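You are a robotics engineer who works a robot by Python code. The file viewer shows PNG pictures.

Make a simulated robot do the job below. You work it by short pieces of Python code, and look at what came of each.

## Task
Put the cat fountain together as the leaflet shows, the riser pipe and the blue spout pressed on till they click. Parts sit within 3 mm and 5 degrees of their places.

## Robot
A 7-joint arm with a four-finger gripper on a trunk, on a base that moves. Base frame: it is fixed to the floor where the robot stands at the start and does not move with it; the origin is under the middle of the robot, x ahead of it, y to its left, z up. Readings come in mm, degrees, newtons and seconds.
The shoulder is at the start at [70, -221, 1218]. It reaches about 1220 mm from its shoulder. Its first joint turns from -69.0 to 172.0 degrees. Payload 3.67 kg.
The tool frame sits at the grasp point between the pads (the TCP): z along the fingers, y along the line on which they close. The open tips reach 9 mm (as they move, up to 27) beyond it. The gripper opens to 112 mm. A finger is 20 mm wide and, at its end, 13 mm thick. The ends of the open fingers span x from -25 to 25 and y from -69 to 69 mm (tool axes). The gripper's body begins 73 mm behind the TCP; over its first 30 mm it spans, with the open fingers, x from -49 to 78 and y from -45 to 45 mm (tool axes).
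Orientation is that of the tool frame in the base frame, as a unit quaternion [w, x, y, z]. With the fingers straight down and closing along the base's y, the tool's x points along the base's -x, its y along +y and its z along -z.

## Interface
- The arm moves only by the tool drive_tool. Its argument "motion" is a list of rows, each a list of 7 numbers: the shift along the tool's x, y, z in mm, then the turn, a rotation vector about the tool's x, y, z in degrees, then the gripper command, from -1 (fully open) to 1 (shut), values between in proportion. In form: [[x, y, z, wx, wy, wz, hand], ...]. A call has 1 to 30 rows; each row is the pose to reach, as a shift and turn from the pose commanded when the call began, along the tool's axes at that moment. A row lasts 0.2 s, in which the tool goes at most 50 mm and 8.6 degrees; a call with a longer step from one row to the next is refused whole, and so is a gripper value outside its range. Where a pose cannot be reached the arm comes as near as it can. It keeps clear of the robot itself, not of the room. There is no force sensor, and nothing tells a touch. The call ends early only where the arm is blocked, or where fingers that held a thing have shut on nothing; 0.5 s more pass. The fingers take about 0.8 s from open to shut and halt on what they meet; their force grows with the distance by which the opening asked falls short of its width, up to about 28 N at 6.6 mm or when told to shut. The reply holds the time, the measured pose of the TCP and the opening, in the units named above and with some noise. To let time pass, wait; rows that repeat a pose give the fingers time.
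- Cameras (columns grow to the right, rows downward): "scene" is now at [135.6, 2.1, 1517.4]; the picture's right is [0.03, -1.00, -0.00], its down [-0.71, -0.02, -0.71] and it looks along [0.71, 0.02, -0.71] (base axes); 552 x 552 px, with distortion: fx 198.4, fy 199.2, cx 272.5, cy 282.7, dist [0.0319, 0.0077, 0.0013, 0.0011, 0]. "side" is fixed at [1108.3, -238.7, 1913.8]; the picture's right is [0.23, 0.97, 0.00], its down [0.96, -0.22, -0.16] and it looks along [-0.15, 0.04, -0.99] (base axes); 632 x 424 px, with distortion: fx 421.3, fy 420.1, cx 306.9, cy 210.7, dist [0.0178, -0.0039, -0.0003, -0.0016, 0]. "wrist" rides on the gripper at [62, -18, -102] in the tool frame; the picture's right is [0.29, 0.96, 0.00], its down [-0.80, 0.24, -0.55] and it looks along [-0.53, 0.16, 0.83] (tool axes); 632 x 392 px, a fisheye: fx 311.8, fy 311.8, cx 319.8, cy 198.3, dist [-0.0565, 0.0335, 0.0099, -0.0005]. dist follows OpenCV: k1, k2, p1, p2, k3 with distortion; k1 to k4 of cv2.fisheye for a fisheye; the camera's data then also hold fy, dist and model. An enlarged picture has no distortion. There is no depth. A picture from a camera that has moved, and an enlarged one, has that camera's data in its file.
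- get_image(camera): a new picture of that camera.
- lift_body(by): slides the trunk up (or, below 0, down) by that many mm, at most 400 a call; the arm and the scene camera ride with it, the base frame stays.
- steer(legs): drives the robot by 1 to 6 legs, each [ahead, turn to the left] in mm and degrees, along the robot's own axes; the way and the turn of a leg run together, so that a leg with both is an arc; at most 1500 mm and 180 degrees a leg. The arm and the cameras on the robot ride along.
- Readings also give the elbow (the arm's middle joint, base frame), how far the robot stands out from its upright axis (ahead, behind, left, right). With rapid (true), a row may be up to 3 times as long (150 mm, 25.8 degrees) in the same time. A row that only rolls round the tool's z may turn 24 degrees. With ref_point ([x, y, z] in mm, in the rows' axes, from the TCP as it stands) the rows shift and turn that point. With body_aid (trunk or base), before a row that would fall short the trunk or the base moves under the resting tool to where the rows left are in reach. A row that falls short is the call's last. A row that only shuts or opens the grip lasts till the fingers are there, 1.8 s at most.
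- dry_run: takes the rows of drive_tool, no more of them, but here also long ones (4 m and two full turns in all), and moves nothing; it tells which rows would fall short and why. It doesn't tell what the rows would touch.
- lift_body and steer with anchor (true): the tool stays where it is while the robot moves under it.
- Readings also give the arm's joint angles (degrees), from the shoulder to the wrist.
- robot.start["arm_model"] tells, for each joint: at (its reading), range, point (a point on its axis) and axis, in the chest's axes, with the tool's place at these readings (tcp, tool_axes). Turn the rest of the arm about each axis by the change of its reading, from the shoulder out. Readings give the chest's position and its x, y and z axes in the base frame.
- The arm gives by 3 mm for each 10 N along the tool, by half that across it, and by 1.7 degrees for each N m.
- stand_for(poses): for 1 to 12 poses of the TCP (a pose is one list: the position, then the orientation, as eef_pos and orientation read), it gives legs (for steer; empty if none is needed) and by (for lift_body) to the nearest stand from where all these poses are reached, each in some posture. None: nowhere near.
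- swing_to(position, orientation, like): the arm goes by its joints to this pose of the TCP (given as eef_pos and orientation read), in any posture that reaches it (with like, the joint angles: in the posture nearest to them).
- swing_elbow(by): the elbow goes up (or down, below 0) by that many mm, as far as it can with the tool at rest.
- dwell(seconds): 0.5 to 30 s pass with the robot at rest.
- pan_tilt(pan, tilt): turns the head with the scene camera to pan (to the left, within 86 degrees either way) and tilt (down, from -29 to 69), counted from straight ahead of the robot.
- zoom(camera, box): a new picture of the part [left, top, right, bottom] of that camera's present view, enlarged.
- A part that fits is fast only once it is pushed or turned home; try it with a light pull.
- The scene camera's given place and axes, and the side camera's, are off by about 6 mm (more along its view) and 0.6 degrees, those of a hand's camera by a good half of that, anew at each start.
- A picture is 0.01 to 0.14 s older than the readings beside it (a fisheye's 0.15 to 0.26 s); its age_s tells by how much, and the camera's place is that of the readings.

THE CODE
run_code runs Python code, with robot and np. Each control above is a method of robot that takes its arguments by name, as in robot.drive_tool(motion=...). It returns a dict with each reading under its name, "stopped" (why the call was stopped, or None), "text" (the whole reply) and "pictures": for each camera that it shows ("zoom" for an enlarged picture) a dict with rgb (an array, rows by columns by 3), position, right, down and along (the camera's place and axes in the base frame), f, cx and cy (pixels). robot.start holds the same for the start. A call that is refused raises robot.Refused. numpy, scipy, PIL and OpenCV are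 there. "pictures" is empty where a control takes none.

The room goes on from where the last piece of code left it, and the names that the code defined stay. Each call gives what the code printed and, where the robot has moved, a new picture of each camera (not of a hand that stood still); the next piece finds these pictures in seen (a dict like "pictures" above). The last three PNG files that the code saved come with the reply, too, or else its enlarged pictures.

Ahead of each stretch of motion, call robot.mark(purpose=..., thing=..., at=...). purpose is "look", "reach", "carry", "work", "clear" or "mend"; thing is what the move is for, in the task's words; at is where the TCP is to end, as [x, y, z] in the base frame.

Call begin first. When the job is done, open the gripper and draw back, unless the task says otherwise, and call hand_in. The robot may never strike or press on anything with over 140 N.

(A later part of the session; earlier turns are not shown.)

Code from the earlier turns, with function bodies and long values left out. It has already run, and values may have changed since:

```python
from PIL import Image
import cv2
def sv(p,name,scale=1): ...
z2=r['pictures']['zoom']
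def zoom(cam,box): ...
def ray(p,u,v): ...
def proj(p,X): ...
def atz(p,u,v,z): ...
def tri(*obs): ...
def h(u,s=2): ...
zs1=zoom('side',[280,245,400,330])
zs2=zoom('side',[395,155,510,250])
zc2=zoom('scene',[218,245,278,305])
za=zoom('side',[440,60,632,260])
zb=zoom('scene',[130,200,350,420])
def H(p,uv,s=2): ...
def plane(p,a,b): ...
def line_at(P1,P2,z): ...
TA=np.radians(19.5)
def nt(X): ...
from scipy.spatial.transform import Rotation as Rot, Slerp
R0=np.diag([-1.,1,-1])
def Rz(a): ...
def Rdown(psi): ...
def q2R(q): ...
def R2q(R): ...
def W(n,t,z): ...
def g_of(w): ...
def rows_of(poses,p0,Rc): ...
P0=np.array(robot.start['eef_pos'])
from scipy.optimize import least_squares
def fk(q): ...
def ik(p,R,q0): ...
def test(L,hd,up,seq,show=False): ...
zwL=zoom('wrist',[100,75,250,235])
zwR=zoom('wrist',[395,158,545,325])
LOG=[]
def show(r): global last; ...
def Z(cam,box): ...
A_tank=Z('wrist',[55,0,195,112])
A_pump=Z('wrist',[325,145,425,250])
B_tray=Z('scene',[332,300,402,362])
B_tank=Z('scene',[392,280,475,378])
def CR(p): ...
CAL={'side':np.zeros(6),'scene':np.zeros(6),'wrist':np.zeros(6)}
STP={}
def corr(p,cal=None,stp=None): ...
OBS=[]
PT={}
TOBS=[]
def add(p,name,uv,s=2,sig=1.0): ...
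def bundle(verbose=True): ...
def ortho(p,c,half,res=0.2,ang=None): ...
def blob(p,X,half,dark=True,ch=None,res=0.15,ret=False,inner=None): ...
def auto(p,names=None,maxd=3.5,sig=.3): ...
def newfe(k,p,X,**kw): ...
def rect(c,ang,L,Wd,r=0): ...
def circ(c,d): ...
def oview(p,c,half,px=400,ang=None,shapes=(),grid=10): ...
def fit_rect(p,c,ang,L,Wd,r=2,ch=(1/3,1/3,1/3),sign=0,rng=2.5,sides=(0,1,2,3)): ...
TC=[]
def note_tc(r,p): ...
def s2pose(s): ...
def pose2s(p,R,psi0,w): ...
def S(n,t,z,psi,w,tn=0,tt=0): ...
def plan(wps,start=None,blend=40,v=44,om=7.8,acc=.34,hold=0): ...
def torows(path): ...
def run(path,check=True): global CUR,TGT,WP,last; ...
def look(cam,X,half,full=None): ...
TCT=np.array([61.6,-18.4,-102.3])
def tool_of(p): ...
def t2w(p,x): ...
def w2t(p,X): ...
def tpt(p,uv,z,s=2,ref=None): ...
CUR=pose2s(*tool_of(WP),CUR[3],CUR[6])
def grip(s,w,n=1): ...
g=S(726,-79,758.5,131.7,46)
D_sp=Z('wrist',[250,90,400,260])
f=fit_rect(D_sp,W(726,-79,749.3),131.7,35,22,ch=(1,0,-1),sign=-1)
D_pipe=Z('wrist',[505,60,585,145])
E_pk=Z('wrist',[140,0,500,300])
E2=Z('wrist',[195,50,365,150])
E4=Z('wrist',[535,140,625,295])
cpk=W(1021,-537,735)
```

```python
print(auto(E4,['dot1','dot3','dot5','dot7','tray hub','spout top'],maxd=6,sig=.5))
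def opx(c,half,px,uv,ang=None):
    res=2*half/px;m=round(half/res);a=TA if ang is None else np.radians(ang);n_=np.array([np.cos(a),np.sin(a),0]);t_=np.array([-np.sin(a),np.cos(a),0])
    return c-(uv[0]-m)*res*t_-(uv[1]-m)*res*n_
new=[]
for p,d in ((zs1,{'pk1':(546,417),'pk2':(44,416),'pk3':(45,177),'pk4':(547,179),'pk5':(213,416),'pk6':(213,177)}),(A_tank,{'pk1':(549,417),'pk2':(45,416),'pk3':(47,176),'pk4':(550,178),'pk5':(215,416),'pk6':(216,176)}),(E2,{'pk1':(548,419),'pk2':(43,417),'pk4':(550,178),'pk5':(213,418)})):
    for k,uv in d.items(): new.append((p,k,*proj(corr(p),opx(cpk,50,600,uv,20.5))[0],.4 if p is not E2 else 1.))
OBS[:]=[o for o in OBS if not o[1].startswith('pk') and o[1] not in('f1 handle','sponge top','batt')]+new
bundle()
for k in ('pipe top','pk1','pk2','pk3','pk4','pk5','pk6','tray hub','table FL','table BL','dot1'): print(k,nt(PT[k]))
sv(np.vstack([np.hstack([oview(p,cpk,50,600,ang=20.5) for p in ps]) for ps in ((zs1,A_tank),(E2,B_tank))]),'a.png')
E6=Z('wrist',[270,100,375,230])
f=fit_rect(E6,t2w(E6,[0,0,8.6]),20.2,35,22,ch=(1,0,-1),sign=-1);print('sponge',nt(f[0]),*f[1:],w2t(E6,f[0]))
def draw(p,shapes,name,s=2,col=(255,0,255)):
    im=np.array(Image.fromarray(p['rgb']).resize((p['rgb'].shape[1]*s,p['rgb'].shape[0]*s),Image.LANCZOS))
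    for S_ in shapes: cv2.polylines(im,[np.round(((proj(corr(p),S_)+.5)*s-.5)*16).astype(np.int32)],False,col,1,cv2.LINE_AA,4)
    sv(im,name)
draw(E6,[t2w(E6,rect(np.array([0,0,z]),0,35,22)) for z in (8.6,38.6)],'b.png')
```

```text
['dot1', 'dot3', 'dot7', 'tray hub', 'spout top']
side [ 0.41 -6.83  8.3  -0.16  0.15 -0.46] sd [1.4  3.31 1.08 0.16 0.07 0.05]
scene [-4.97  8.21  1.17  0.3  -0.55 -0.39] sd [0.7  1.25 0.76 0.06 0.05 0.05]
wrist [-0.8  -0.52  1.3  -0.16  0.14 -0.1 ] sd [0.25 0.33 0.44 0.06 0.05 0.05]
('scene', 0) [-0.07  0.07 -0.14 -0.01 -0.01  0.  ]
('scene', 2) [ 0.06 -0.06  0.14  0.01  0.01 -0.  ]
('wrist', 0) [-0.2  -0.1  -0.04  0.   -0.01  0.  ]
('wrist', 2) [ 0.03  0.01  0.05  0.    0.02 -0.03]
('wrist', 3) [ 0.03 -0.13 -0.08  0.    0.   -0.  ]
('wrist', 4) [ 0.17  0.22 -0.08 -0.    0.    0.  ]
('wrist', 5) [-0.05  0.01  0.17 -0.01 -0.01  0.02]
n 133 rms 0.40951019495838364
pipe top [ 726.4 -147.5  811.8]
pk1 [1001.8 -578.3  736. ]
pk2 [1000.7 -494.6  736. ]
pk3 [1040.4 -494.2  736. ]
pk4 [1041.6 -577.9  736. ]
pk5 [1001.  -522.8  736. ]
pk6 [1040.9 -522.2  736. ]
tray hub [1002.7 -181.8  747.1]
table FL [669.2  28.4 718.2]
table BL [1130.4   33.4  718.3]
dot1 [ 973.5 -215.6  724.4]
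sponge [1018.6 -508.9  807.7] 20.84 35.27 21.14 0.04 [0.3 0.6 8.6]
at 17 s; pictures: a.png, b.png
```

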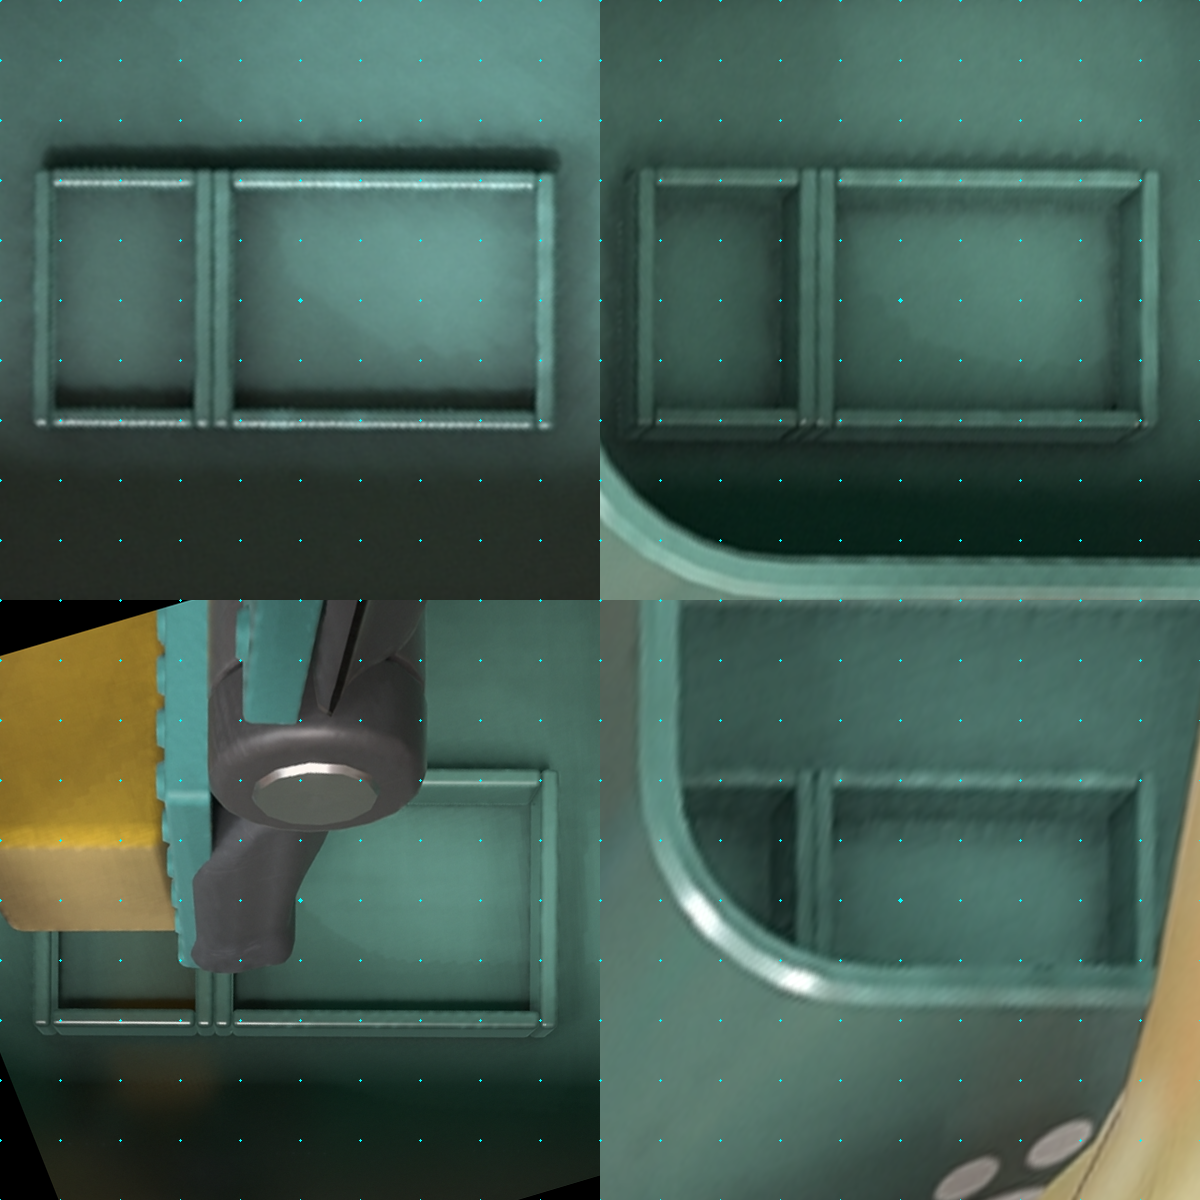

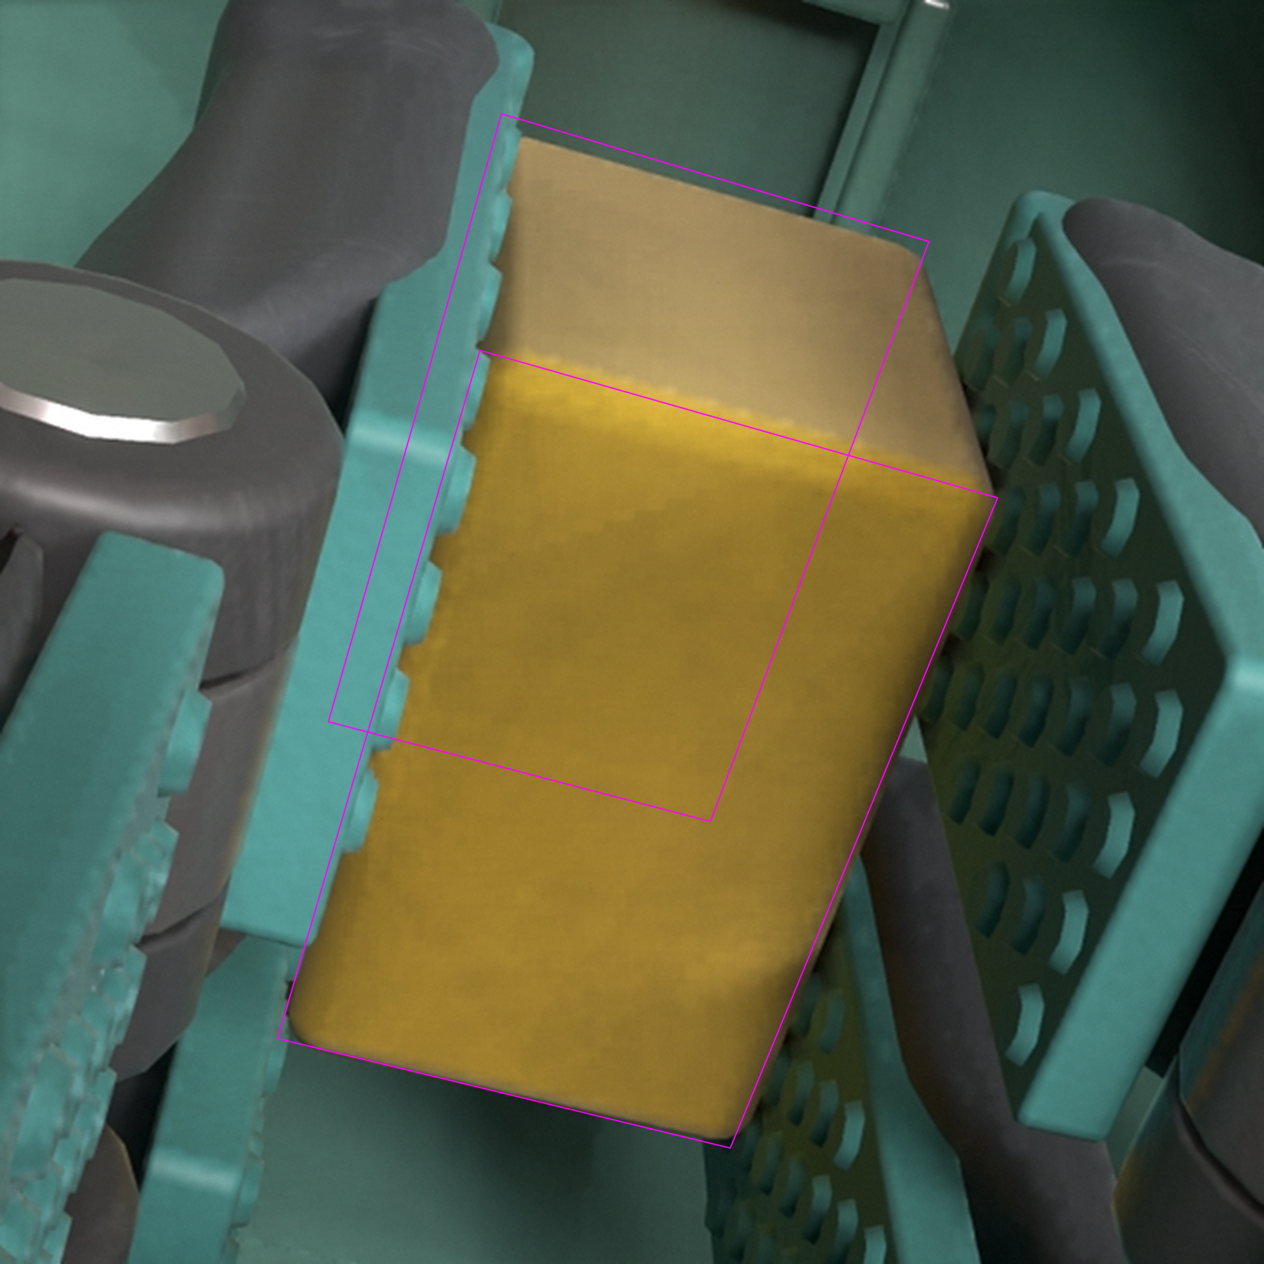

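```python
CUR=pose2s(*tool_of(WP),CUR[3],CUR[6])
run(plan([S(1020.7,-508,778,20.25,14)],v=25))
if np.abs((CUR-TGT)[:2]).max()<0.9:
    run(plan([S(1020.7,-508,776,20.25,14),S(1020.7,-508,766.5,20.25,14)],v=6,blend=0))
F1=Z('wrist',[250,70,390,230]);sv(F1,'a.png',2)
```

```text
st 6 rows 4 stopped None t 18.3 w 23.1 
 cur [1021.47 -507.89  777.41   20.2    -0.06   -0.31   14.  ] err [ 0.77  0.11 -0.59 -0.05 -0.06 -0.31] tc [  62.26  -18.59 -105.29]
 q [97.6, 22.4, -40.3, 80.2, -112.4, 40.7, 111.0] elbow [ 866.9 -219.1 1350.3] chest z 1317.3
st 7 rows 4 stopped None t 19.4 w 23.1 
 cur [1021.13 -509.32  765.19   20.22    0.18    0.16   14.  ] err [ 0.43 -1.32 -1.31 -0.03  0.18  0.16] tc [  61.34  -19.6  -101.95]
 q [96.3, 22.6, -40.1, 79.1, -112.4, 41.2, 111.6] elbow [ 866.2 -217.8 1339.4] chest z 1317.3
at 19 s; pictures: scene, wrist, side, a.png
```

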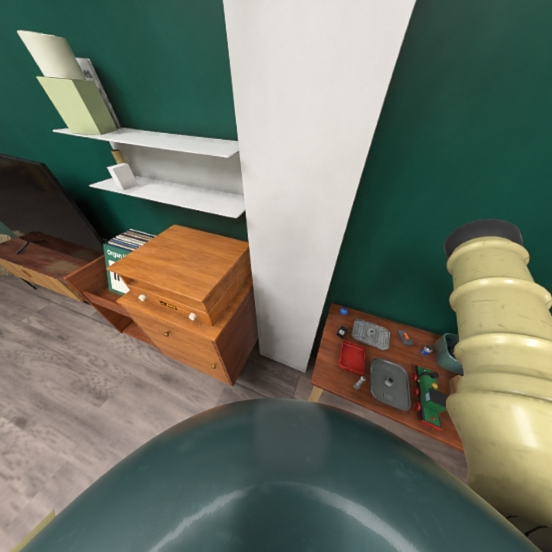

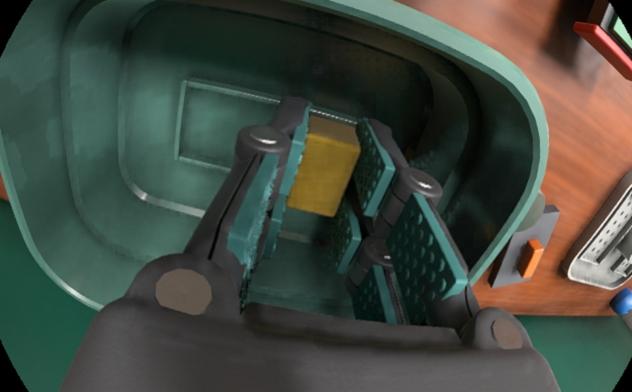

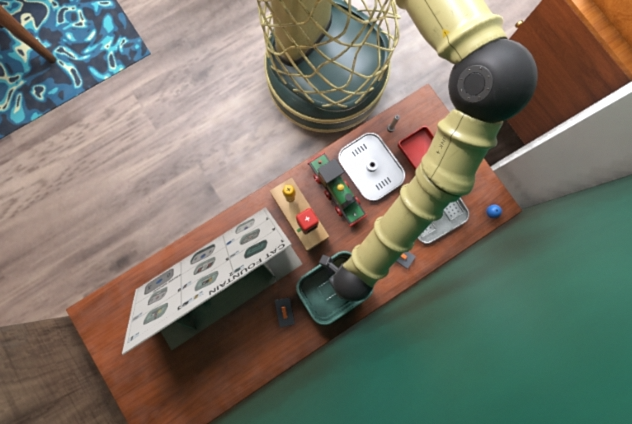

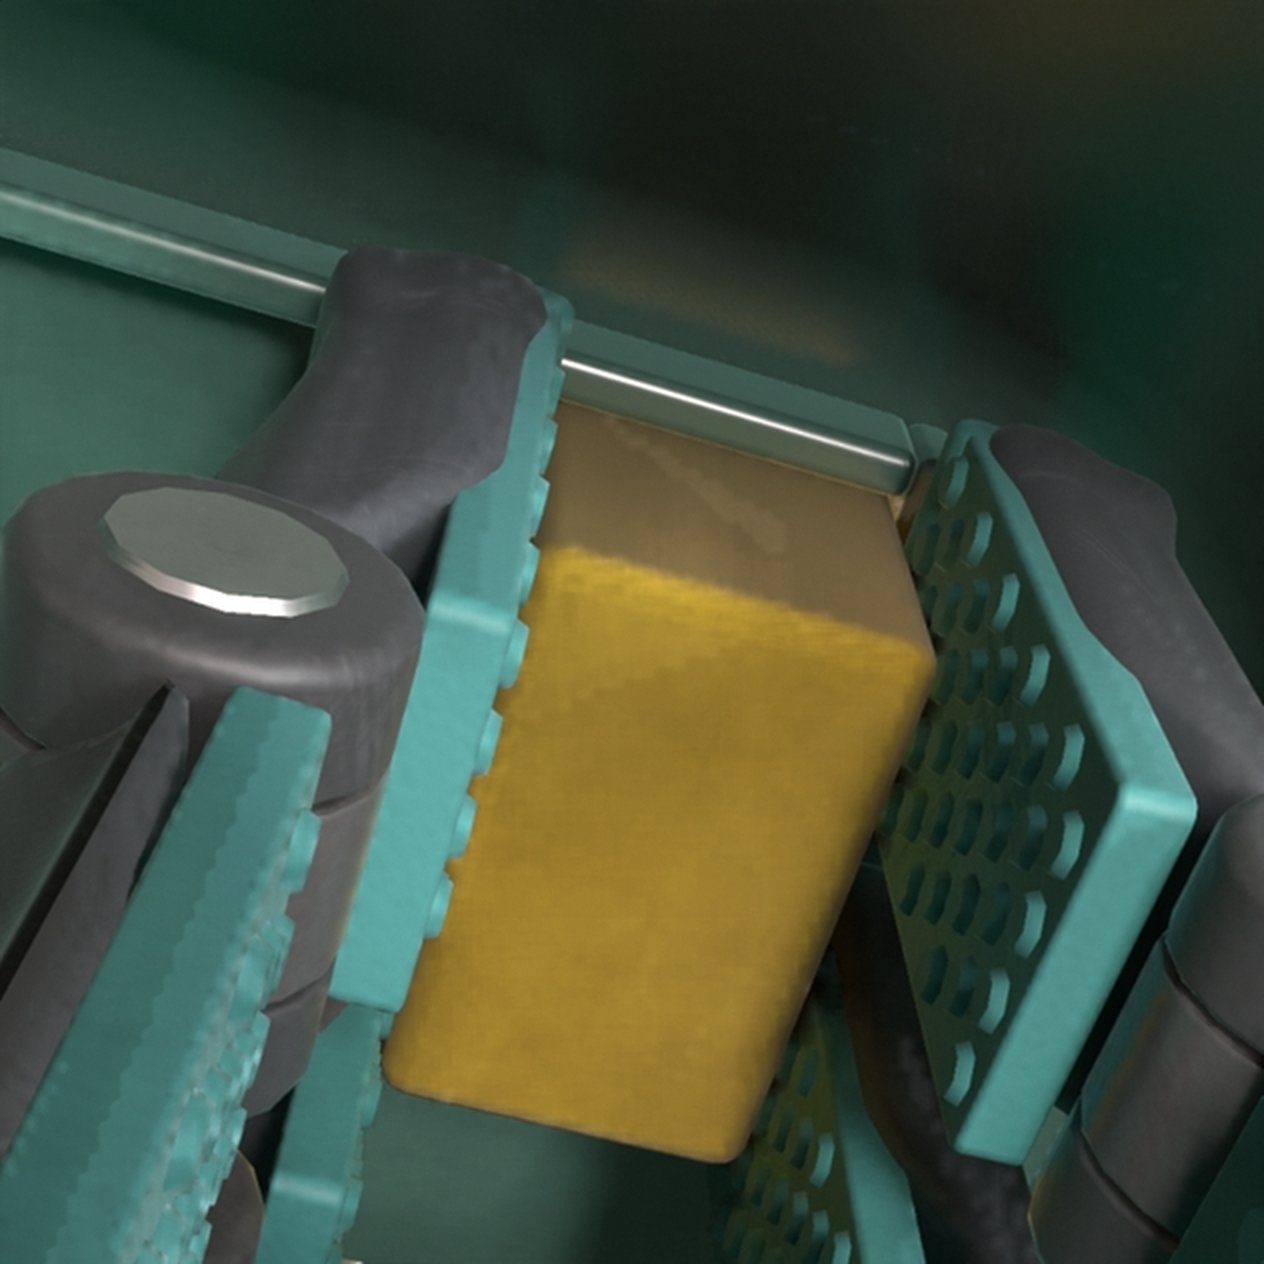

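```python
F2=Z('wrist',[165,65,300,180]);F3=Z('wrist',[560,170,632,290])
for k in ('dot1','dot3'):
    b=blob(F3,PT[k],6); print(k,None if b is None else nt(b-PT[k]))
cpk=W(1021,-537,736)
sv(np.hstack([oview(p,cpk,50,600,ang=20.25) for p in (E2,F2)]),'a.png')
F4=Z('wrist',[270,100,375,230]);f=fit_rect(F4,t2w(F4,[0,0,8.6]),20.2,35,22,ch=(1,0,-1),sign=-1);print('sponge',nt(f[0]),*f[1:],w2t(F4,f[0]))
for l in LOG: print(nt(np.array(l['eef_pos'])),l['orientation'],l['chest position'],l['robot x, y, heading'])
```

```text
dot1 None
dot3 None
sponge [1020.7 -508.6  756.6] 20.67 35.25 21.08 0.05 [0.4 0.7 8.6]
[ 887.7 -269.  1088.6] [-0.001, -0.344, 0.939, -0.001] [193.2, 70.2, 1216.9] [191.8, 69.4, 40.2]
[ 884.4 -268.6 1089. ] [0.0, -0.344, 0.939, 0.0] [192.5, 69.6, 1316.0] [191.5, 69.2, 40.2]
[725.1 -80.2 813.4] [-0.001, 0.913, -0.408, 0.001] [191.9, 70.0, 1317.0] [191.4, 69.1, 40.2]
[727.7 -79.8 756.2] [0.004, 0.913, -0.407, 0.001] [191.9, 69.9, 1317.0] [191.4, 69.1, 40.2]
[1019.7 -510.2  814. ] [-0.002, -0.175, 0.985, 0.002] [191.9, 69.1, 1317.3] [191.4, 69.1, 40.2]
[1022.2 -507.9  774.4] [0.003, -0.175, 0.985, -0.001] [192.1, 69.3, 1317.3] [191.4, 69.1, 40.2]
[1021.  -508.3  765.6] [-0.001, -0.175, 0.985, 0.001] [192.0, 69.3, 1317.3] [191.4, 69.1, 40.1]
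at 19 s; pictures: a.png
```

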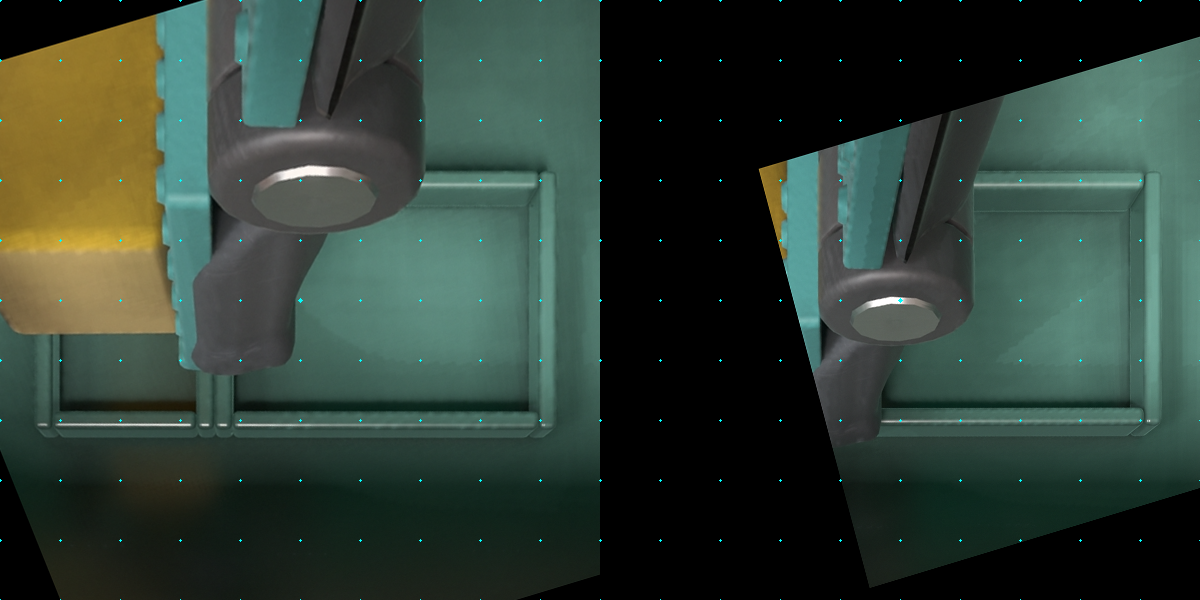

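```python
def M4(p,R): M=np.eye(4);M[:3,:3]=R;M[:3,3]=p;return M
def V6(x): return M4(x[:3],Rot.from_rotvec(x[3:],degrees=True).as_matrix())
inv=np.linalg.inv
EEF={0:M4(P0,R0)};CAMR={}
for st in range(2,8): EEF[st]=M4(LOG[st-1]['eef_pos'],q2R(LOG[st-1]['orientation']))
for i,st in enumerate([0,2,3,4,5,6,7]): CAMR[st]=EEF[st]@M4(*TC[i])
def Rmean(k): return Rot.from_matrix([b for a,b in TC[:k]]).mean().as_matrix()
used={2:CAMR[2]@inv(M4(np.mean([a for a,b in TC[:2]],0),Rmean(2)))}
for st in range(3,7): used[st]=CAMR[st]@inv(M4(TCT,Rmean(st)))
tg={3:S(725.3,-80,815,131.7,46),4:S(726,-79,758.5,131.7,14),5:S(1020.8,-508,815,20.5,14),6:S(1020.7,-508,778,20.25,14),7:S(1020.7,-508,766.5,20.25,14)}
CMD={2:used[2]}
for st in range(3,8): CMD[st]=CMD[st-1]@inv(used[st-1])@M4(*s2pose(tg[st]))
TCM=M4(TCT,Rmean(7))
def d6(A,B): return np.r_[nt(A[:3,3]-B[:3,3]),nt(Rot.from_matrix(A[:3,:3]@B[:3,:3].T).as_rotvec(degrees=True))]
def refit(verbose=True):
    global TCM
    sg=np.array([.7,.7,.7,.13,.13,.13]);C0=M4(W(950,-350,800),np.eye(3))
    def f(x):
        G=C0@V6(x[:6])@inv(C0);Tc=TCM@V6(x[6:])
        return np.concatenate([d6(EEF[s],G@CMD[s])/sg for s in CMD]+[d6(CAMR[s],G@CMD[s]@Tc)/sg for s in CMD]+[d6(CAMR[0],EEF[0]@Tc)/sg/1.4,(Tc[:3,3]-[62,-18,-102])/.3])
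    x=least_squares(f,np.zeros(12)).x
    G=C0@V6(x[:6])@inv(C0);TCM=TCM@V6(x[6:])
    for s in CMD: CMD[s]=G@CMD[s]
    with np.printoptions(precision=2):
        print(x,TCM[:3,3])
        if verbose:
            for s in CMD: print(s,d6(EEF[s],CMD[s]),d6(CAMR[s]@inv(TCM),CMD[s]))
refit()
print(LOG[-1]['text']); print(last['pictures'].keys())
print(F2['position'],WP['position'])
```

```text
[ 1.9   0.5   0.12 -0.05 -0.12  0.11  0.12  0.21 -0.18  0.06  0.02  0.08] [  61.56  -18.26 -102.57]
2 [-1.23 -0.01 -0.1   0.02  0.08 -0.11] [-0.23 -0.5  -0.42  0.1   0.08 -0.06]
3 [-1.6   0.4  -0.91  0.09 -0.06  0.04] [-0.72  0.53  0.84  0.2  -0.15  0.05]
4 [ 0.97 -0.2  -1.22 -0.26  0.1   0.26] [-0.    0.79  0.1  -0.03  0.07  0.22]
5 [ 0.29 -0.48 -0.24  0.14  0.28 -0.15] [-0.27  0.01  1.83 -0.02  0.19 -0.04]
6 [ 0.92  0.34 -1.57 -0.11 -0.05 -0.17] [ 0.32  0.2   1.24 -0.06 -0.12 -0.08]
7 [ 0.52  0.12  0.54  0.13  0.06 -0.23] [ 0.73 -1.09 -0.08  0.12  0.05 -0.1 ]
clock: 19.4
eef_pos: [1132.1, -138.3, 765.6]
orientation: [-0.001, -0.175, 0.985, 0.001]
gripper_width: 23.1
joint angles: [96.3, 22.6, -40.1, 79.1, -112.4, 41.2, 111.6]
elbow: [889.2, 83.8, 1339.4]
joints allow a turn about the tool's z of: [60.0, -310.0]
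trunk travel left (down, up): [-766.0, 74.0]
robot x, y, heading: [191.4, 69.1, 40.1]
stands out: [651.0, 280.0, 300.0, 825.0]
chest position: [192.0, 69.3, 1317.3]
chest axes: [[0.7621, 0.6474, -0.0002], [-0.6474, 0.7621, 0.0007], [0.0006, -0.0004, 1.0]]
head pan, tilt: [1.7, 45.1]
dict_keys([])
[1081.5 -178.   867.6] [1081.5 -178.   867.6]
at 19 s; pictures: none, as the robot has not moved
```

```python
CMD0=EEF[0]
def setpose(p):
    if p['cam']=='wrist':
        if 'raw' not in p: p['raw']=M4(p['position'],CR(p))
        M=(CMD[p['st']] if p['st'] else CMD0)@TCM
        p['position']=M[:3,3].copy();p['R']=M[:3,:3].copy();p['right'],p['down'],p['along']=M[:3,:3].T.copy()
    return p
PICS=[v for k,v in list(globals().items()) if isinstance(v,dict) and v.get('cam')=='wrist' and 'rgb' in v]
for p in PICS: setpose(p)
def Z(cam,box):
    p=zoom(cam,box);p['cam']=cam;p['st']=len(LOG);setpose(p);PICS.append(p);return p
def tool_of(p): M=CMD[p['st']] if p['st'] else CMD0;return M[:3,3],M[:3,:3]
PADS=[(zwL,[x,-56,9],uv) for x,uv in zip((25,5,-5,-25),[(896,276),(879,586),(871,714),(858,954)])]+[(zwR,[x,56,9],uv) for x,uv in zip((25,5,-5,-25),[(433,94),(292,318),(226,411),(114,591)])]
def bundle(verbose=True):
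    for p in PICS: setpose(p)
    TOBS[:]=[(p,t2w(p,x),h(uv[0]),h(uv[1]),3.) for p,x,uv in PADS]
    names=sorted({o[1] for o in OBS if len({(q[0]['cam'],q[0]['st'] if q[0]['cam']!='side' else 0) for q in OBS if q[1]==o[1]})>1})
    for k in names:
        if k not in PT: PT[k]=tri(*[(corr(o[0]),o[2],o[3]) for o in OBS if o[1]==k])[0]
    ob=[o for o in OBS if o[1] in names]
    sts=sorted({(o[0]['cam'],o[0]['st']) for o in ob+TOBS if o[0]['cam']!='side'})
    cams=['side','scene','wrist'];al=ob+TOBS
    for o in al:
        if 'R' not in o[0]: o[0]['R']=CR(o[0])
    ci=np.array([cams.index(o[0]['cam']) for o in al]); si=np.array([sts.index((o[0]['cam'],o[0]['st'])) if o[0]['cam']!='side' else len(sts) for o in al])
    pi=np.array([names.index(o[1]) for o in ob]); FX=np.array([o[1] for o in TOBS])
    Rs=np.array([o[0]['R'] for o in al]);Ps=np.array([o[0]['position'] for o in al]);F=np.array([o[0]['f'] for o in al])[:,None]
    UV=np.array([[o[2]-o[0]['cx'],o[3]-o[0]['cy']] for o in al]);SG=np.array([o[4] for o in al])[:,None]
    groups=[[i for i,k in enumerate(names) if k.startswith(g)] for g in ('dot','slot','pk','table','wood','lab')]
    x0=np.r_[np.concatenate([CAL[c] for c in cams]),np.concatenate([STP.get(s,np.zeros(6)) for s in sts]),np.concatenate([PT[k] for k in names])]
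    pri=np.r_[[5,5,9,.5,.5,.5]*2,[2.5,2.5,4,.3,.3,.3],np.concatenate([[.6]*3+[.12]*3 if c=='scene' else ([.001]*6 if s==0 else [.4]*3+[.06]*3) for c,s in sts])]
    def res(x):
        C=x[:18].reshape(3,6);S_=np.vstack([x[18:18+6*len(sts)].reshape(-1,6),np.zeros(6)]);X=x[len(pri):].reshape(-1,3)
        c=C[ci]+S_[si]; XX=np.vstack([X[pi],FX])
        v=np.einsum('nij,ni->nj',Rs,XX-Ps)-c[:,:3]
        v=Rot.from_rotvec(-c[:,3:],degrees=True).apply(v)
        e=(F*v[:,:2]/v[:,2:]-UV)/SG
        return np.r_[e.ravel(),x[:len(pri)]/pri,np.concatenate([(X[g,2]-X[g,2].mean())/.1 for g in groups if len(g)>1])]
    s=least_squares(res,x0,loss='soft_l1',f_scale=2.,x_scale='jac');x=s.x
    for i,c in enumerate(cams): CAL[c]=x[6*i:6*i+6]
    for i,c in enumerate(sts): STP[c]=x[18+6*i:24+6*i]
    for i,k in enumerate(names): PT[k]=x[len(pri)+3*i:len(pri)+3*i+3]
    sd=np.sqrt(np.diag(np.linalg.inv(s.jac.T@s.jac)));e=res(x)[:2*len(al)].reshape(-1,2)
    with np.printoptions(precision=2):
        for i,c in enumerate(cams): print(c,CAL[c],'sd',sd[6*i:6*i+6])
        for c in (sts if verbose else sts[-3:]): print(c,STP[c])
        print('n',len(al),'rms',np.sqrt((e**2).mean()))
        for o,ee in zip(al,e):
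            if np.abs(ee).max()>3: print('  out',o[0]['cam'],o[0]['st'],o[1],ee)
STP.clear();bundle()
for k in ('pipe top','pk1','pk2','pk3','pk4','pk5','pk6','tray hub','table FL','table BL','dot1','pump nip'): print(k,nt(PT[k]))
def cur(psi0,w): M=CMD[len(LOG)];return pose2s(M[:3,3],M[:3,:3],psi0,w)
def run(path,check=True):
    global CUR,WP,TGT,last
    rows=torows(path); assert len(rows)<=30,len(rows)
    if check:
        t=robot.dry_run(motion=rows)['text']
        if 'every row' not in t: print('DRY',t);raise RuntimeError('dry run')
    r=robot.drive_tool(motion=rows);last=r; LOG.append({k:v for k,v in r.items() if k!='pictures'});st=len(LOG)
    CUR=np.array(path[-1]);CMD[st]=M4(*s2pose(CUR));EEF[st]=M4(r['eef_pos'],q2R(r['orientation']))
    WP=robot.get_image(camera='wrist')['pictures']['wrist'];WP['cam']='wrist';WP['st']=st;setpose(WP);PICS.append(WP);CAMR[st]=WP['raw']
    with np.printoptions(precision=2):
        print('st',st,'rows',len(rows),'stopped',r['stopped'],'t',r['clock'],'w',r['gripper_width'],'cmd',CUR,'\n eef-cmd',d6(EEF[st],CMD[st]),'cam-cmd',d6(CAMR[st]@inv(TCM),CMD[st]))
    print(' q',r['joint angles'],'elbow',nt(np.array(r['elbow'])),'chest z',r['chest position'][2])
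    if r['stopped']: print(r['text']);raise RuntimeError('stopped')
    return r
def look(cam,X,half):
    if cam=='wrist': p=WP
    else: p=robot.get_image(camera=cam)['pictures'][cam];p['cam']=cam;p['st']=len(LOG)
    q=corr(p);X=np.array(X,float);d=X-q['position'];d/=np.linalg.norm(d);a=np.cross(d,q['down']);a/=np.linalg.norm(a);b=np.cross(d,a)
    uv=proj(q,[X+half*(a*np.cos(t)+b*np.sin(t)) for t in np.linspace(0,6.28,16)]);hh,ww=p['rgb'].shape[:2]
    lo=np.clip(uv.min(0),0,[ww,hh]);hi=np.clip(uv.max(0),0,[ww,hh])
    return Z(cam,[int(lo[0]),int(lo[1]),int(np.ceil(hi[0])),int(np.ceil(hi[1]))])
CUR=cur(20,14);print(CUR)
for p in (zs2,A_pump,zc2,B_tray):
    f=fit_rect(p,W(938.5,-48.5,749.5),2,20,20,r=1,sign=-1);print('label',nt(f[0]),*f[1:])
pc=W(949.2,-52.2,749.4)
sv(np.hstack([oview(p,pc,40,600,ang=2.5,shapes=[rect(pc,2.5,49,35),rect(pc-[0,0,30],2.5,49,35)]) for p in (zs2,A_pump)]),'a.png')
for z in (720,1000,1200):
    a=line_at(plane(corr(za),(672,463),(1264,113)),plane(corr(zb),(260,0),(493,735)),z)
    b=line_at(plane(corr(za),(797,628),(1264,480)),plane(corr(E4),(890,1193),(976,1263)),z)
    print(nt(a),nt(b))
```

```text
side [-0.46 -5.97  7.86 -0.15  0.19 -0.44] sd [1.55 3.28 1.31 0.15 0.08 0.07]
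scene [-4.61  6.77  0.87  0.22 -0.55 -0.33] sd [1.03 1.47 1.22 0.11 0.1  0.11]
wrist [-1.57 -0.69  1.57 -0.12  0.21  0.03] sd [0.24 0.24 0.32 0.08 0.07 0.07]
('scene', 0) [-0.14  0.07 -0.41 -0.03 -0.02 -0.01]
('scene', 2) [ 0.08  0.01  0.42  0.04 -0.   -0.  ]
('wrist', 0) [ 0. -0. -0.  0.  0. -0.]
('wrist', 2) [-0.29 -0.35  0.41 -0.03  0.02 -0.01]
('wrist', 3) [ 0.33  0.3   0.   -0.01  0.01  0.01]
('wrist', 4) [-0.2   0.04  0.21 -0.   -0.01 -0.  ]
('wrist', 5) [-0.17  0.54 -0.35  0.01 -0.04  0.  ]
n 133 rms 0.41309308990059834
pipe top [ 727.  -147.6  811.2]
pk1 [1002.4 -578.9  734.8]
pk2 [1001.3 -495.2  734.8]
pk3 [1041.2 -494.7  734.8]
pk4 [1042.2 -578.5  734.8]
pk5 [1001.7 -523.4  734.8]
pk6 [1041.6 -522.8  734.8]
tray hub [1003.6 -181.9  745.8]
table FL [669.9  28.8 717.2]
table BL [1131.5   33.6  717.2]
dot1 [ 974.4 -215.8  723.2]
pump nip [960.7 -54.4 756.7]
[1020.5 -508.4  765.1   20.4    0.     0.    14. ]
label [939.  -47.9 749.5] 2.17 20.21 20.29 0.05
label [938.8 -47.8 749.5] 2.12 20.08 20.08 0.0
label [938.7 -47.6 749.5] 1.96 20.45 20.22 0.01
label [938.9 -47.7 749.5] 2.03 20.28 20.22 0.05
[990.1  71.2 720. ] [1139.1   80.6  720. ]
[ 988.1   70.3 1000. ] [1125.9   32.3 1000. ]
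[ 986.7   69.6 1200. ] [1116.4   -2.2 1200. ]
at 19 s; pictures: a.png
```

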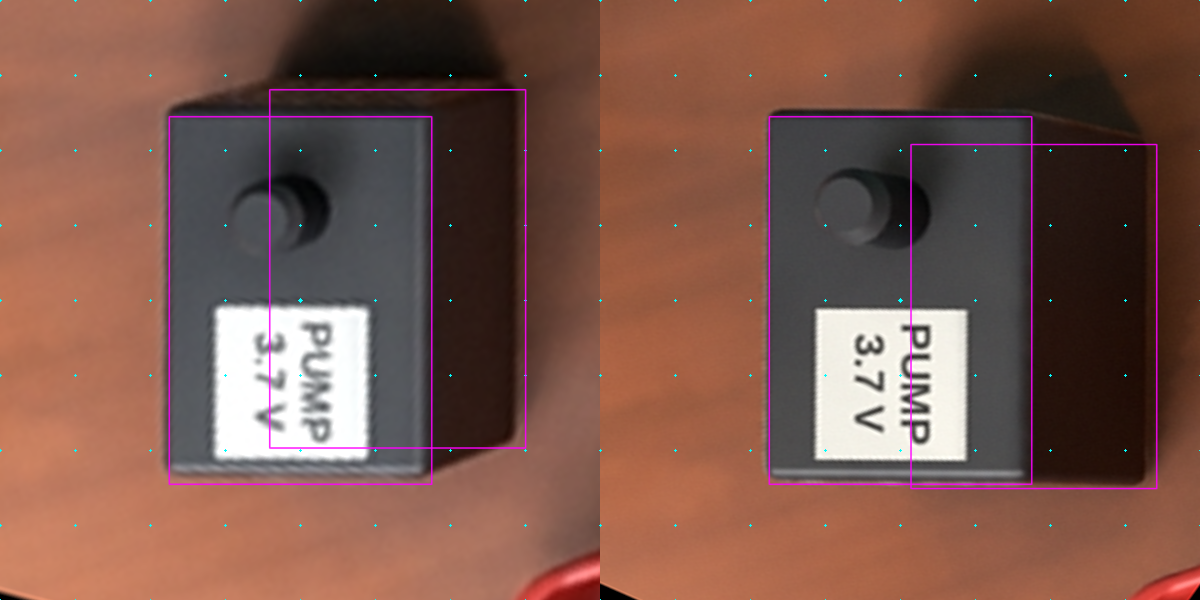

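```python
def fingers(s,zt=27,th=13):
    p,R=s2pose(s);return [p+rect(np.array([0,sg*(s[6]/2+th/2),zt]),0,50,th)@R.T for sg in (1,-1)]
gp=S(950.2,-51.3,759.5,2.1,48)
sv(oview(z2,W(950,-70,735),100,800,shapes=fingers(gp)),'a.png')
```

```text
at 19 s; pictures: a.png
```

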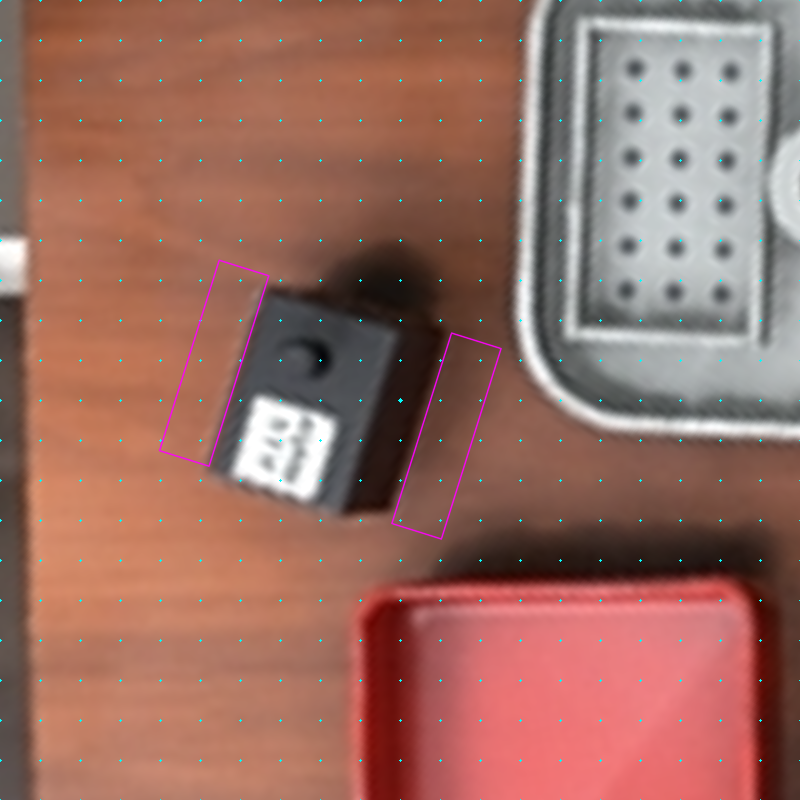

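```python
def at(s,**k):
    s=np.array(s,float)
    for a,v in k.items(): s['n t z psi tn tt w'.split().index(a)]=v
    return s
robot.mark(purpose='clear',thing='yellow sponge',at=list(W(CUR[0],CUR[1],845)))
s=at(CUR,w=38)
run([s]+plan([at(s,z=845)],start=s,v=36,acc=.4))
G1=look('wrist',W(1021,-537,740),60);G2=look('wrist',W(1021,-537,800),125);G3=look('wrist',W(1003,-182,730),95);G4=look('wrist',W(1047,-333,735),55)
robot.mark(purpose='reach',thing='pump',at=list(W(950.2,-51.3,759.5)))
run(plan([S(1010,-440,862,17,42),S(950.2,-51.3,850,2.1,48),S(950.2,-51.3,812,2.1,48)],blend=[40,40,0]))
H1=look('wrist',W(950,-51,745),45);H2=look('wrist',W(1003,-182,730),95);H3=look('wrist',W(1087,-40,740),45)
sv(G1,'a.png',2);sv(H1,'b.png',2)
f=fit_rect(H1,W(938.5,-48,749.5),2,20,20,r=1,sign=-1);print('label',nt(f[0]),*f[1:])
```

```text
st 8 rows 5 stopped None t 21.1 w 38.3 cmd [1020.48 -508.39  845.     20.38    0.01    0.04   38.  ] 
 eef-cmd [ 0.25  0.85  1.2   0.13  0.06 -0.23] cam-cmd [ 0.28 -0.9   0.21  0.17  0.13 -0.22]
 q [103.5, 20.2, -44.8, 84.7, -114.7, 43.9, 111.3] elbow [ 862.  -203.6 1403. ] chest z 1318.1
st 9 rows 14 stopped None t 24.3 w 47.2 cmd [950.2 -51.3 812.    2.1   0.    0.   48. ] 
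 eef-cmd [-0.72  0.44  1.    0.07  0.22  0.08] cam-cmd [-1.46  0.44  0.81  0.02  0.1   0.17]
 q [109.9, -12.6, -22.4, 103.4, -106.6, 26.7, 150.4] elbow [ 770.9   86.9 1462.1] chest z 1319.6
label [938.5 -47.9 749.5] 1.99 19.86 19.85 0.0
at 24 s; pictures: scene, wrist, side, a.png, b.png
```

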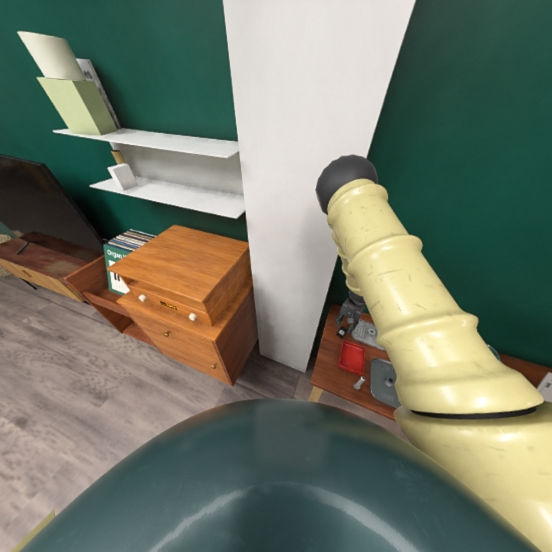

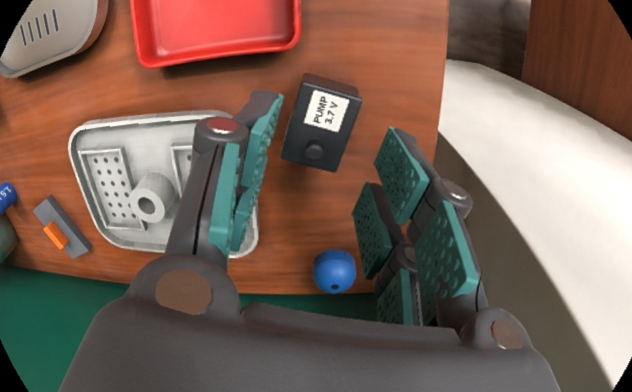

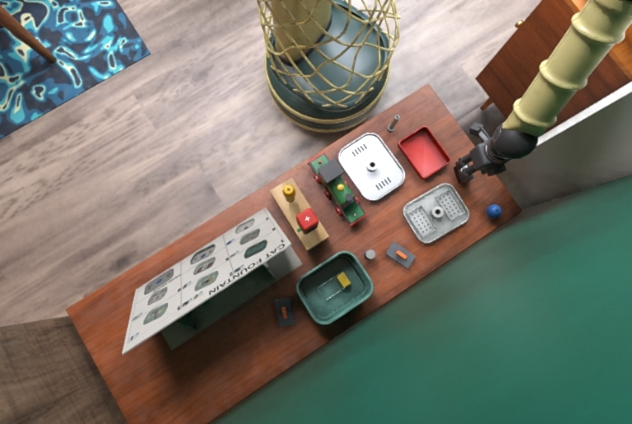

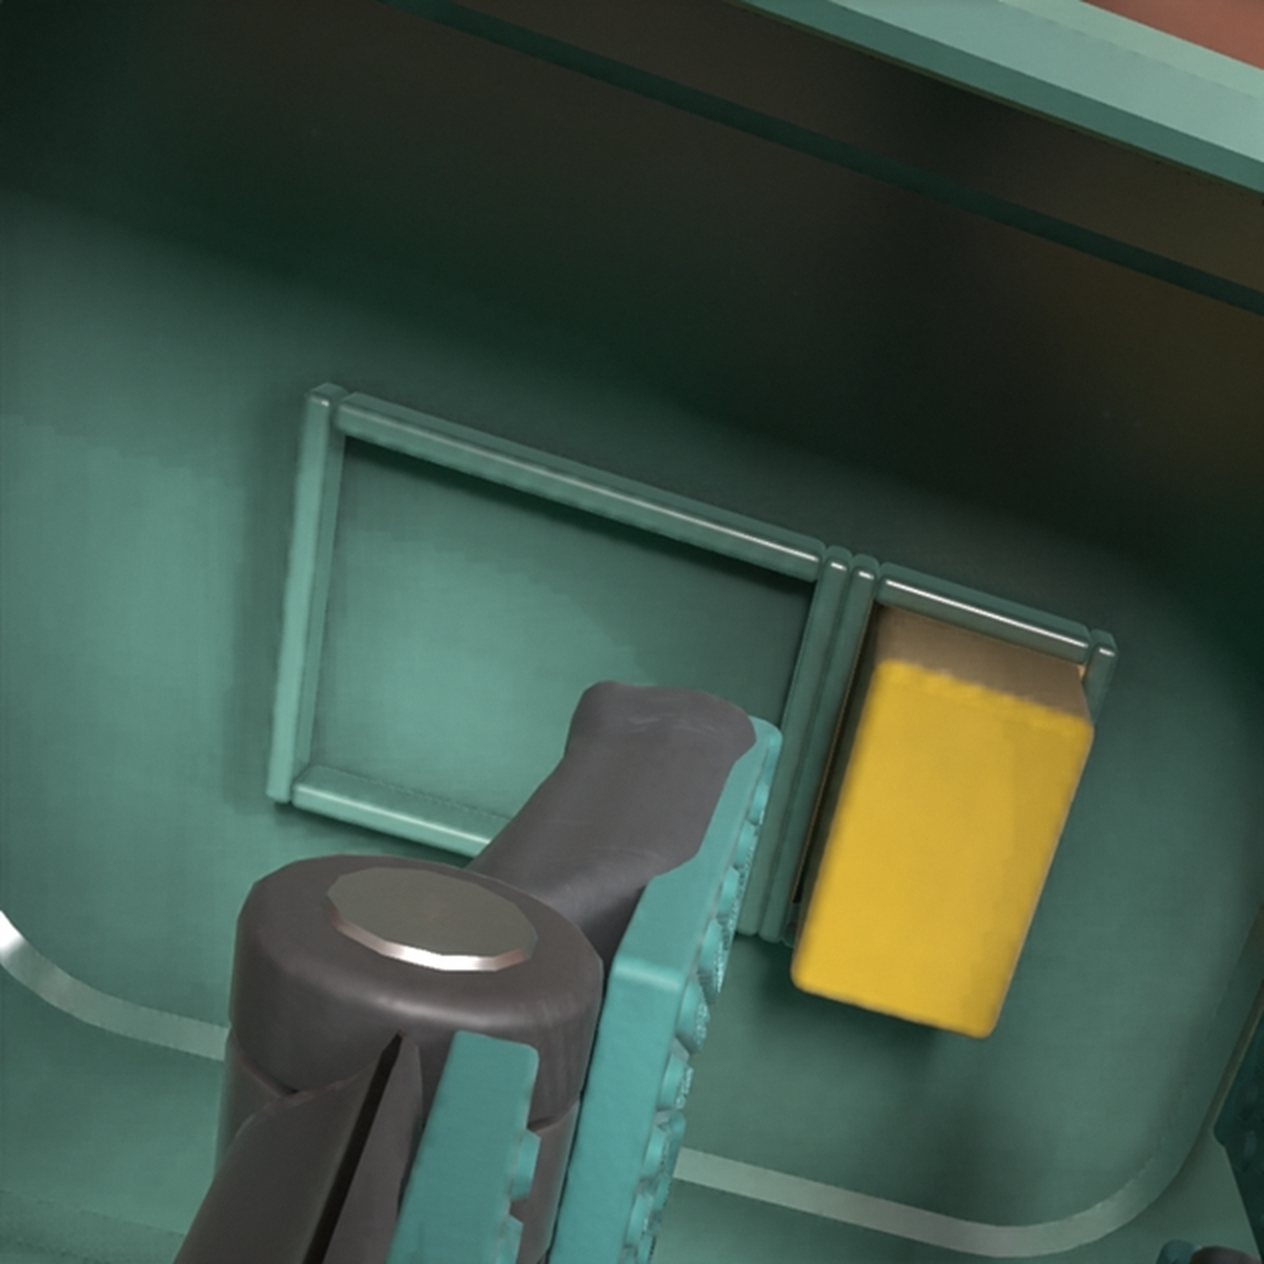

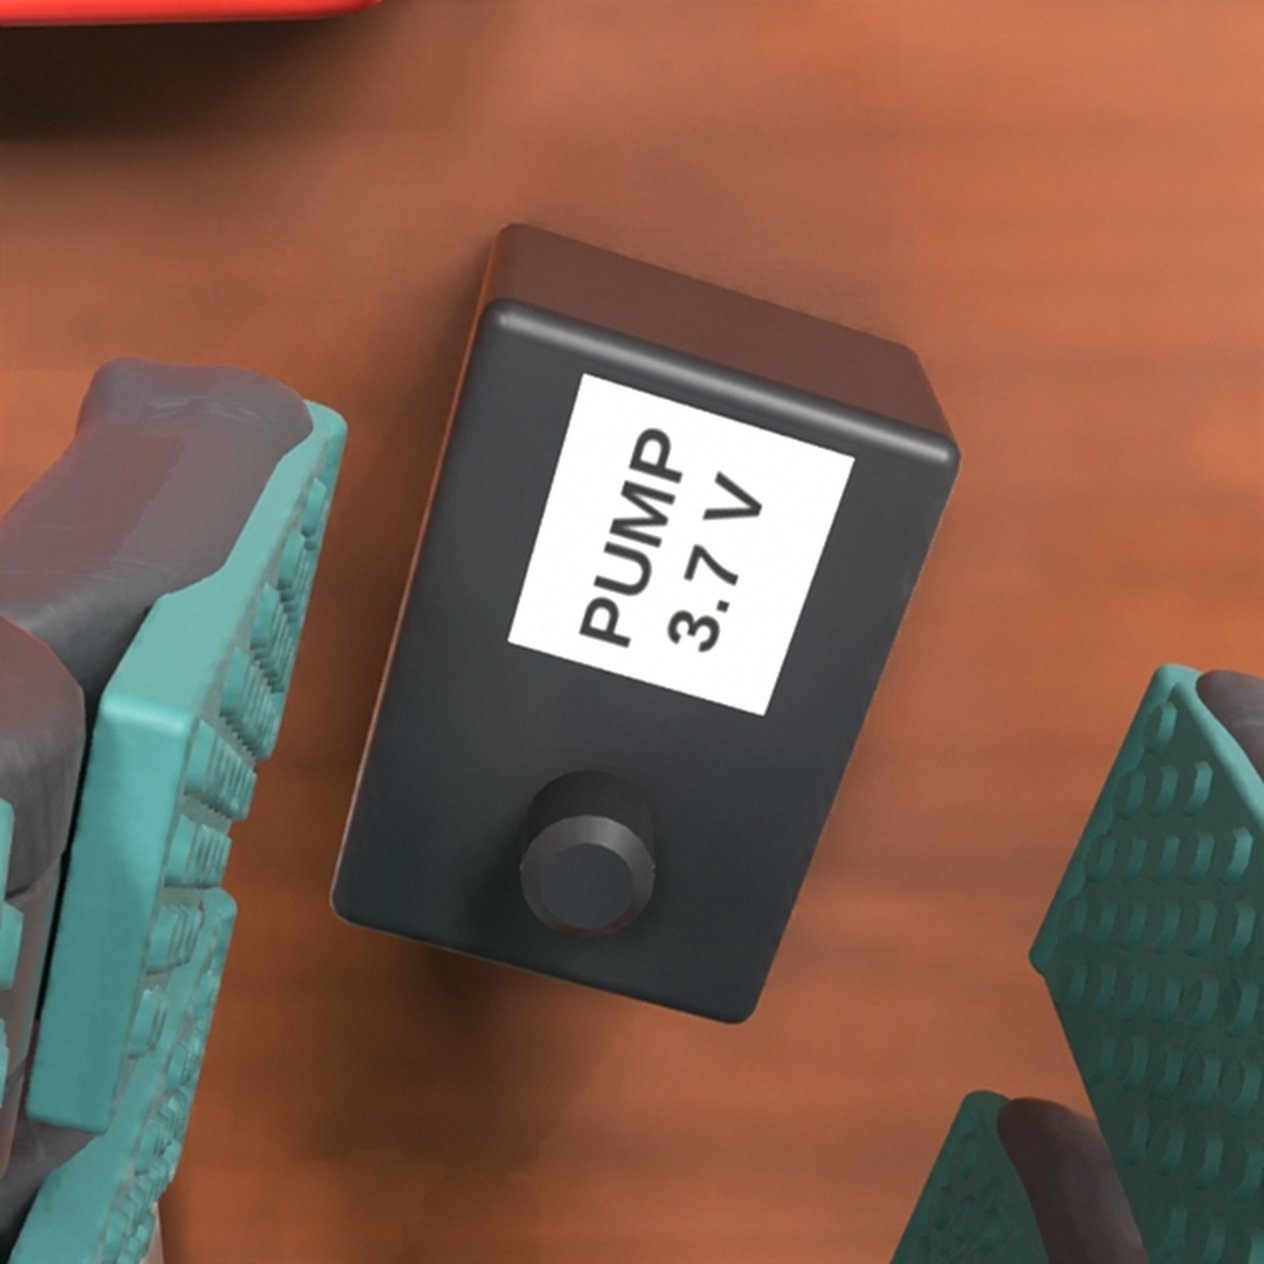

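```python
for p in (zs2,A_pump,zc2,B_tray,H1):
    f=fit_rect(p,W(938.5,-48,749.5),2,20,20,r=1,sign=-1);OBS.append((p,'lab',*proj(corr(p),f[0])[0],.3))
print(auto(H2,['dot0','dot1','dot2','dot3','tray hub'],sig=.5),auto(H3,['spout top'],sig=.7),auto(G3,['dot1','dot3','dot5','dot7','tray hub','spout top'],sig=.5))
H4=Z('wrist',[5,0,80,55]);print(auto(H4,['slot3','slot4','slot5'],sig=.7))
g=S(950,-51.4,759.5,2.05,48)
run(plan([g],v=30)+grip(g,26))
I1=Z('wrist',[240,70,410,270]);sv(I1,'a.png',2)
f=fit_rect(I1,W(938.5,-48,749.5),2,20,20,r=1,sign=-1);print('label',nt(f[0]),*f[1:],w2t(I1,f[0]))
bundle()
f=fit_rect(I1,W(938.5,-48,PT['lab'][2]),2,20,20,r=1,sign=-1);print('label',nt(f[0]),*f[1:],w2t(I1,f[0]),nt(PT['lab']))
I2=Z('side',[285,250,390,325])
cpk=W(1021.7,-551.5,735)
sv(np.hstack([oview(p,cpk,60,600,ang=20.25,shapes=[rect(cpk,20.25,37,51)]) for p in (G1,I2)]),'b.png')
```

```text
['dot0', 'dot1', 'dot2', 'dot3', 'tray hub'] ['spout top'] ['dot1', 'dot3', 'dot5', 'dot7', 'tray hub', 'spout top']
['slot3', 'slot4', 'slot5']
st 10 rows 5 stopped None t 26.8 w 36.1 cmd [950.   -51.4  759.5    2.05   0.     0.    26.  ] 
 eef-cmd [-0.42  0.51  0.6   0.18  0.18  0.13] cam-cmd [-1.59 -0.32  1.33  0.21  0.17  0.22]
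 q [104.9, -10.7, -21.1, 99.7, -104.3, 24.2, 148.4] elbow [ 791.    76.7 1415.8] chest z 1317.8
label [938.3 -48.  749.5] 1.97 19.81 19.76 0.0 [12.2 -0.2 10. ]
side [-0.45 -4.84  8.52 -0.1   0.18 -0.44] sd [1.44 2.95 1.14 0.14 0.07 0.05]
scene [-5.3   7.98  1.39  0.25 -0.5  -0.36] sd [0.94 1.23 1.05 0.1  0.1  0.1 ]
wrist [-1.48 -0.7   1.51 -0.12  0.17 -0.01] sd [0.19 0.22 0.3  0.07 0.05 0.05]
('scene', 0) [-0.04  0.13 -0.55 -0.01 -0.03 -0.01]
('scene', 2) [-0.03 -0.04  0.56  0.02  0.   -0.01]
('wrist', 0) [ 0. -0. -0.  0.  0.  0.]
('wrist', 2) [-0.25 -0.53  0.74  0.01  0.04  0.01]
('wrist', 3) [ 0.36  0.28 -0.02 -0.01  0.01  0.01]
('wrist', 4) [-0.36 -0.09  0.31 -0.   -0.01 -0.  ]
('wrist', 5) [-0.23  0.4  -0.41  0.03 -0.05  0.01]
('wrist', 8) [-0.04 -0.02  0.24 -0.05 -0.02  0.02]
('wrist', 9) [ 0.03  0.22 -0.75  0.    0.01 -0.06]
n 153 rms 0.42750824623241407
label [938.6 -47.9 748.8] 1.98 19.95 19.91 0.0 [11.9 -0.1 10.7] [938.7 -48.  748.8]
at 27 s; pictures: scene, wrist, side, a.png, b.png
```

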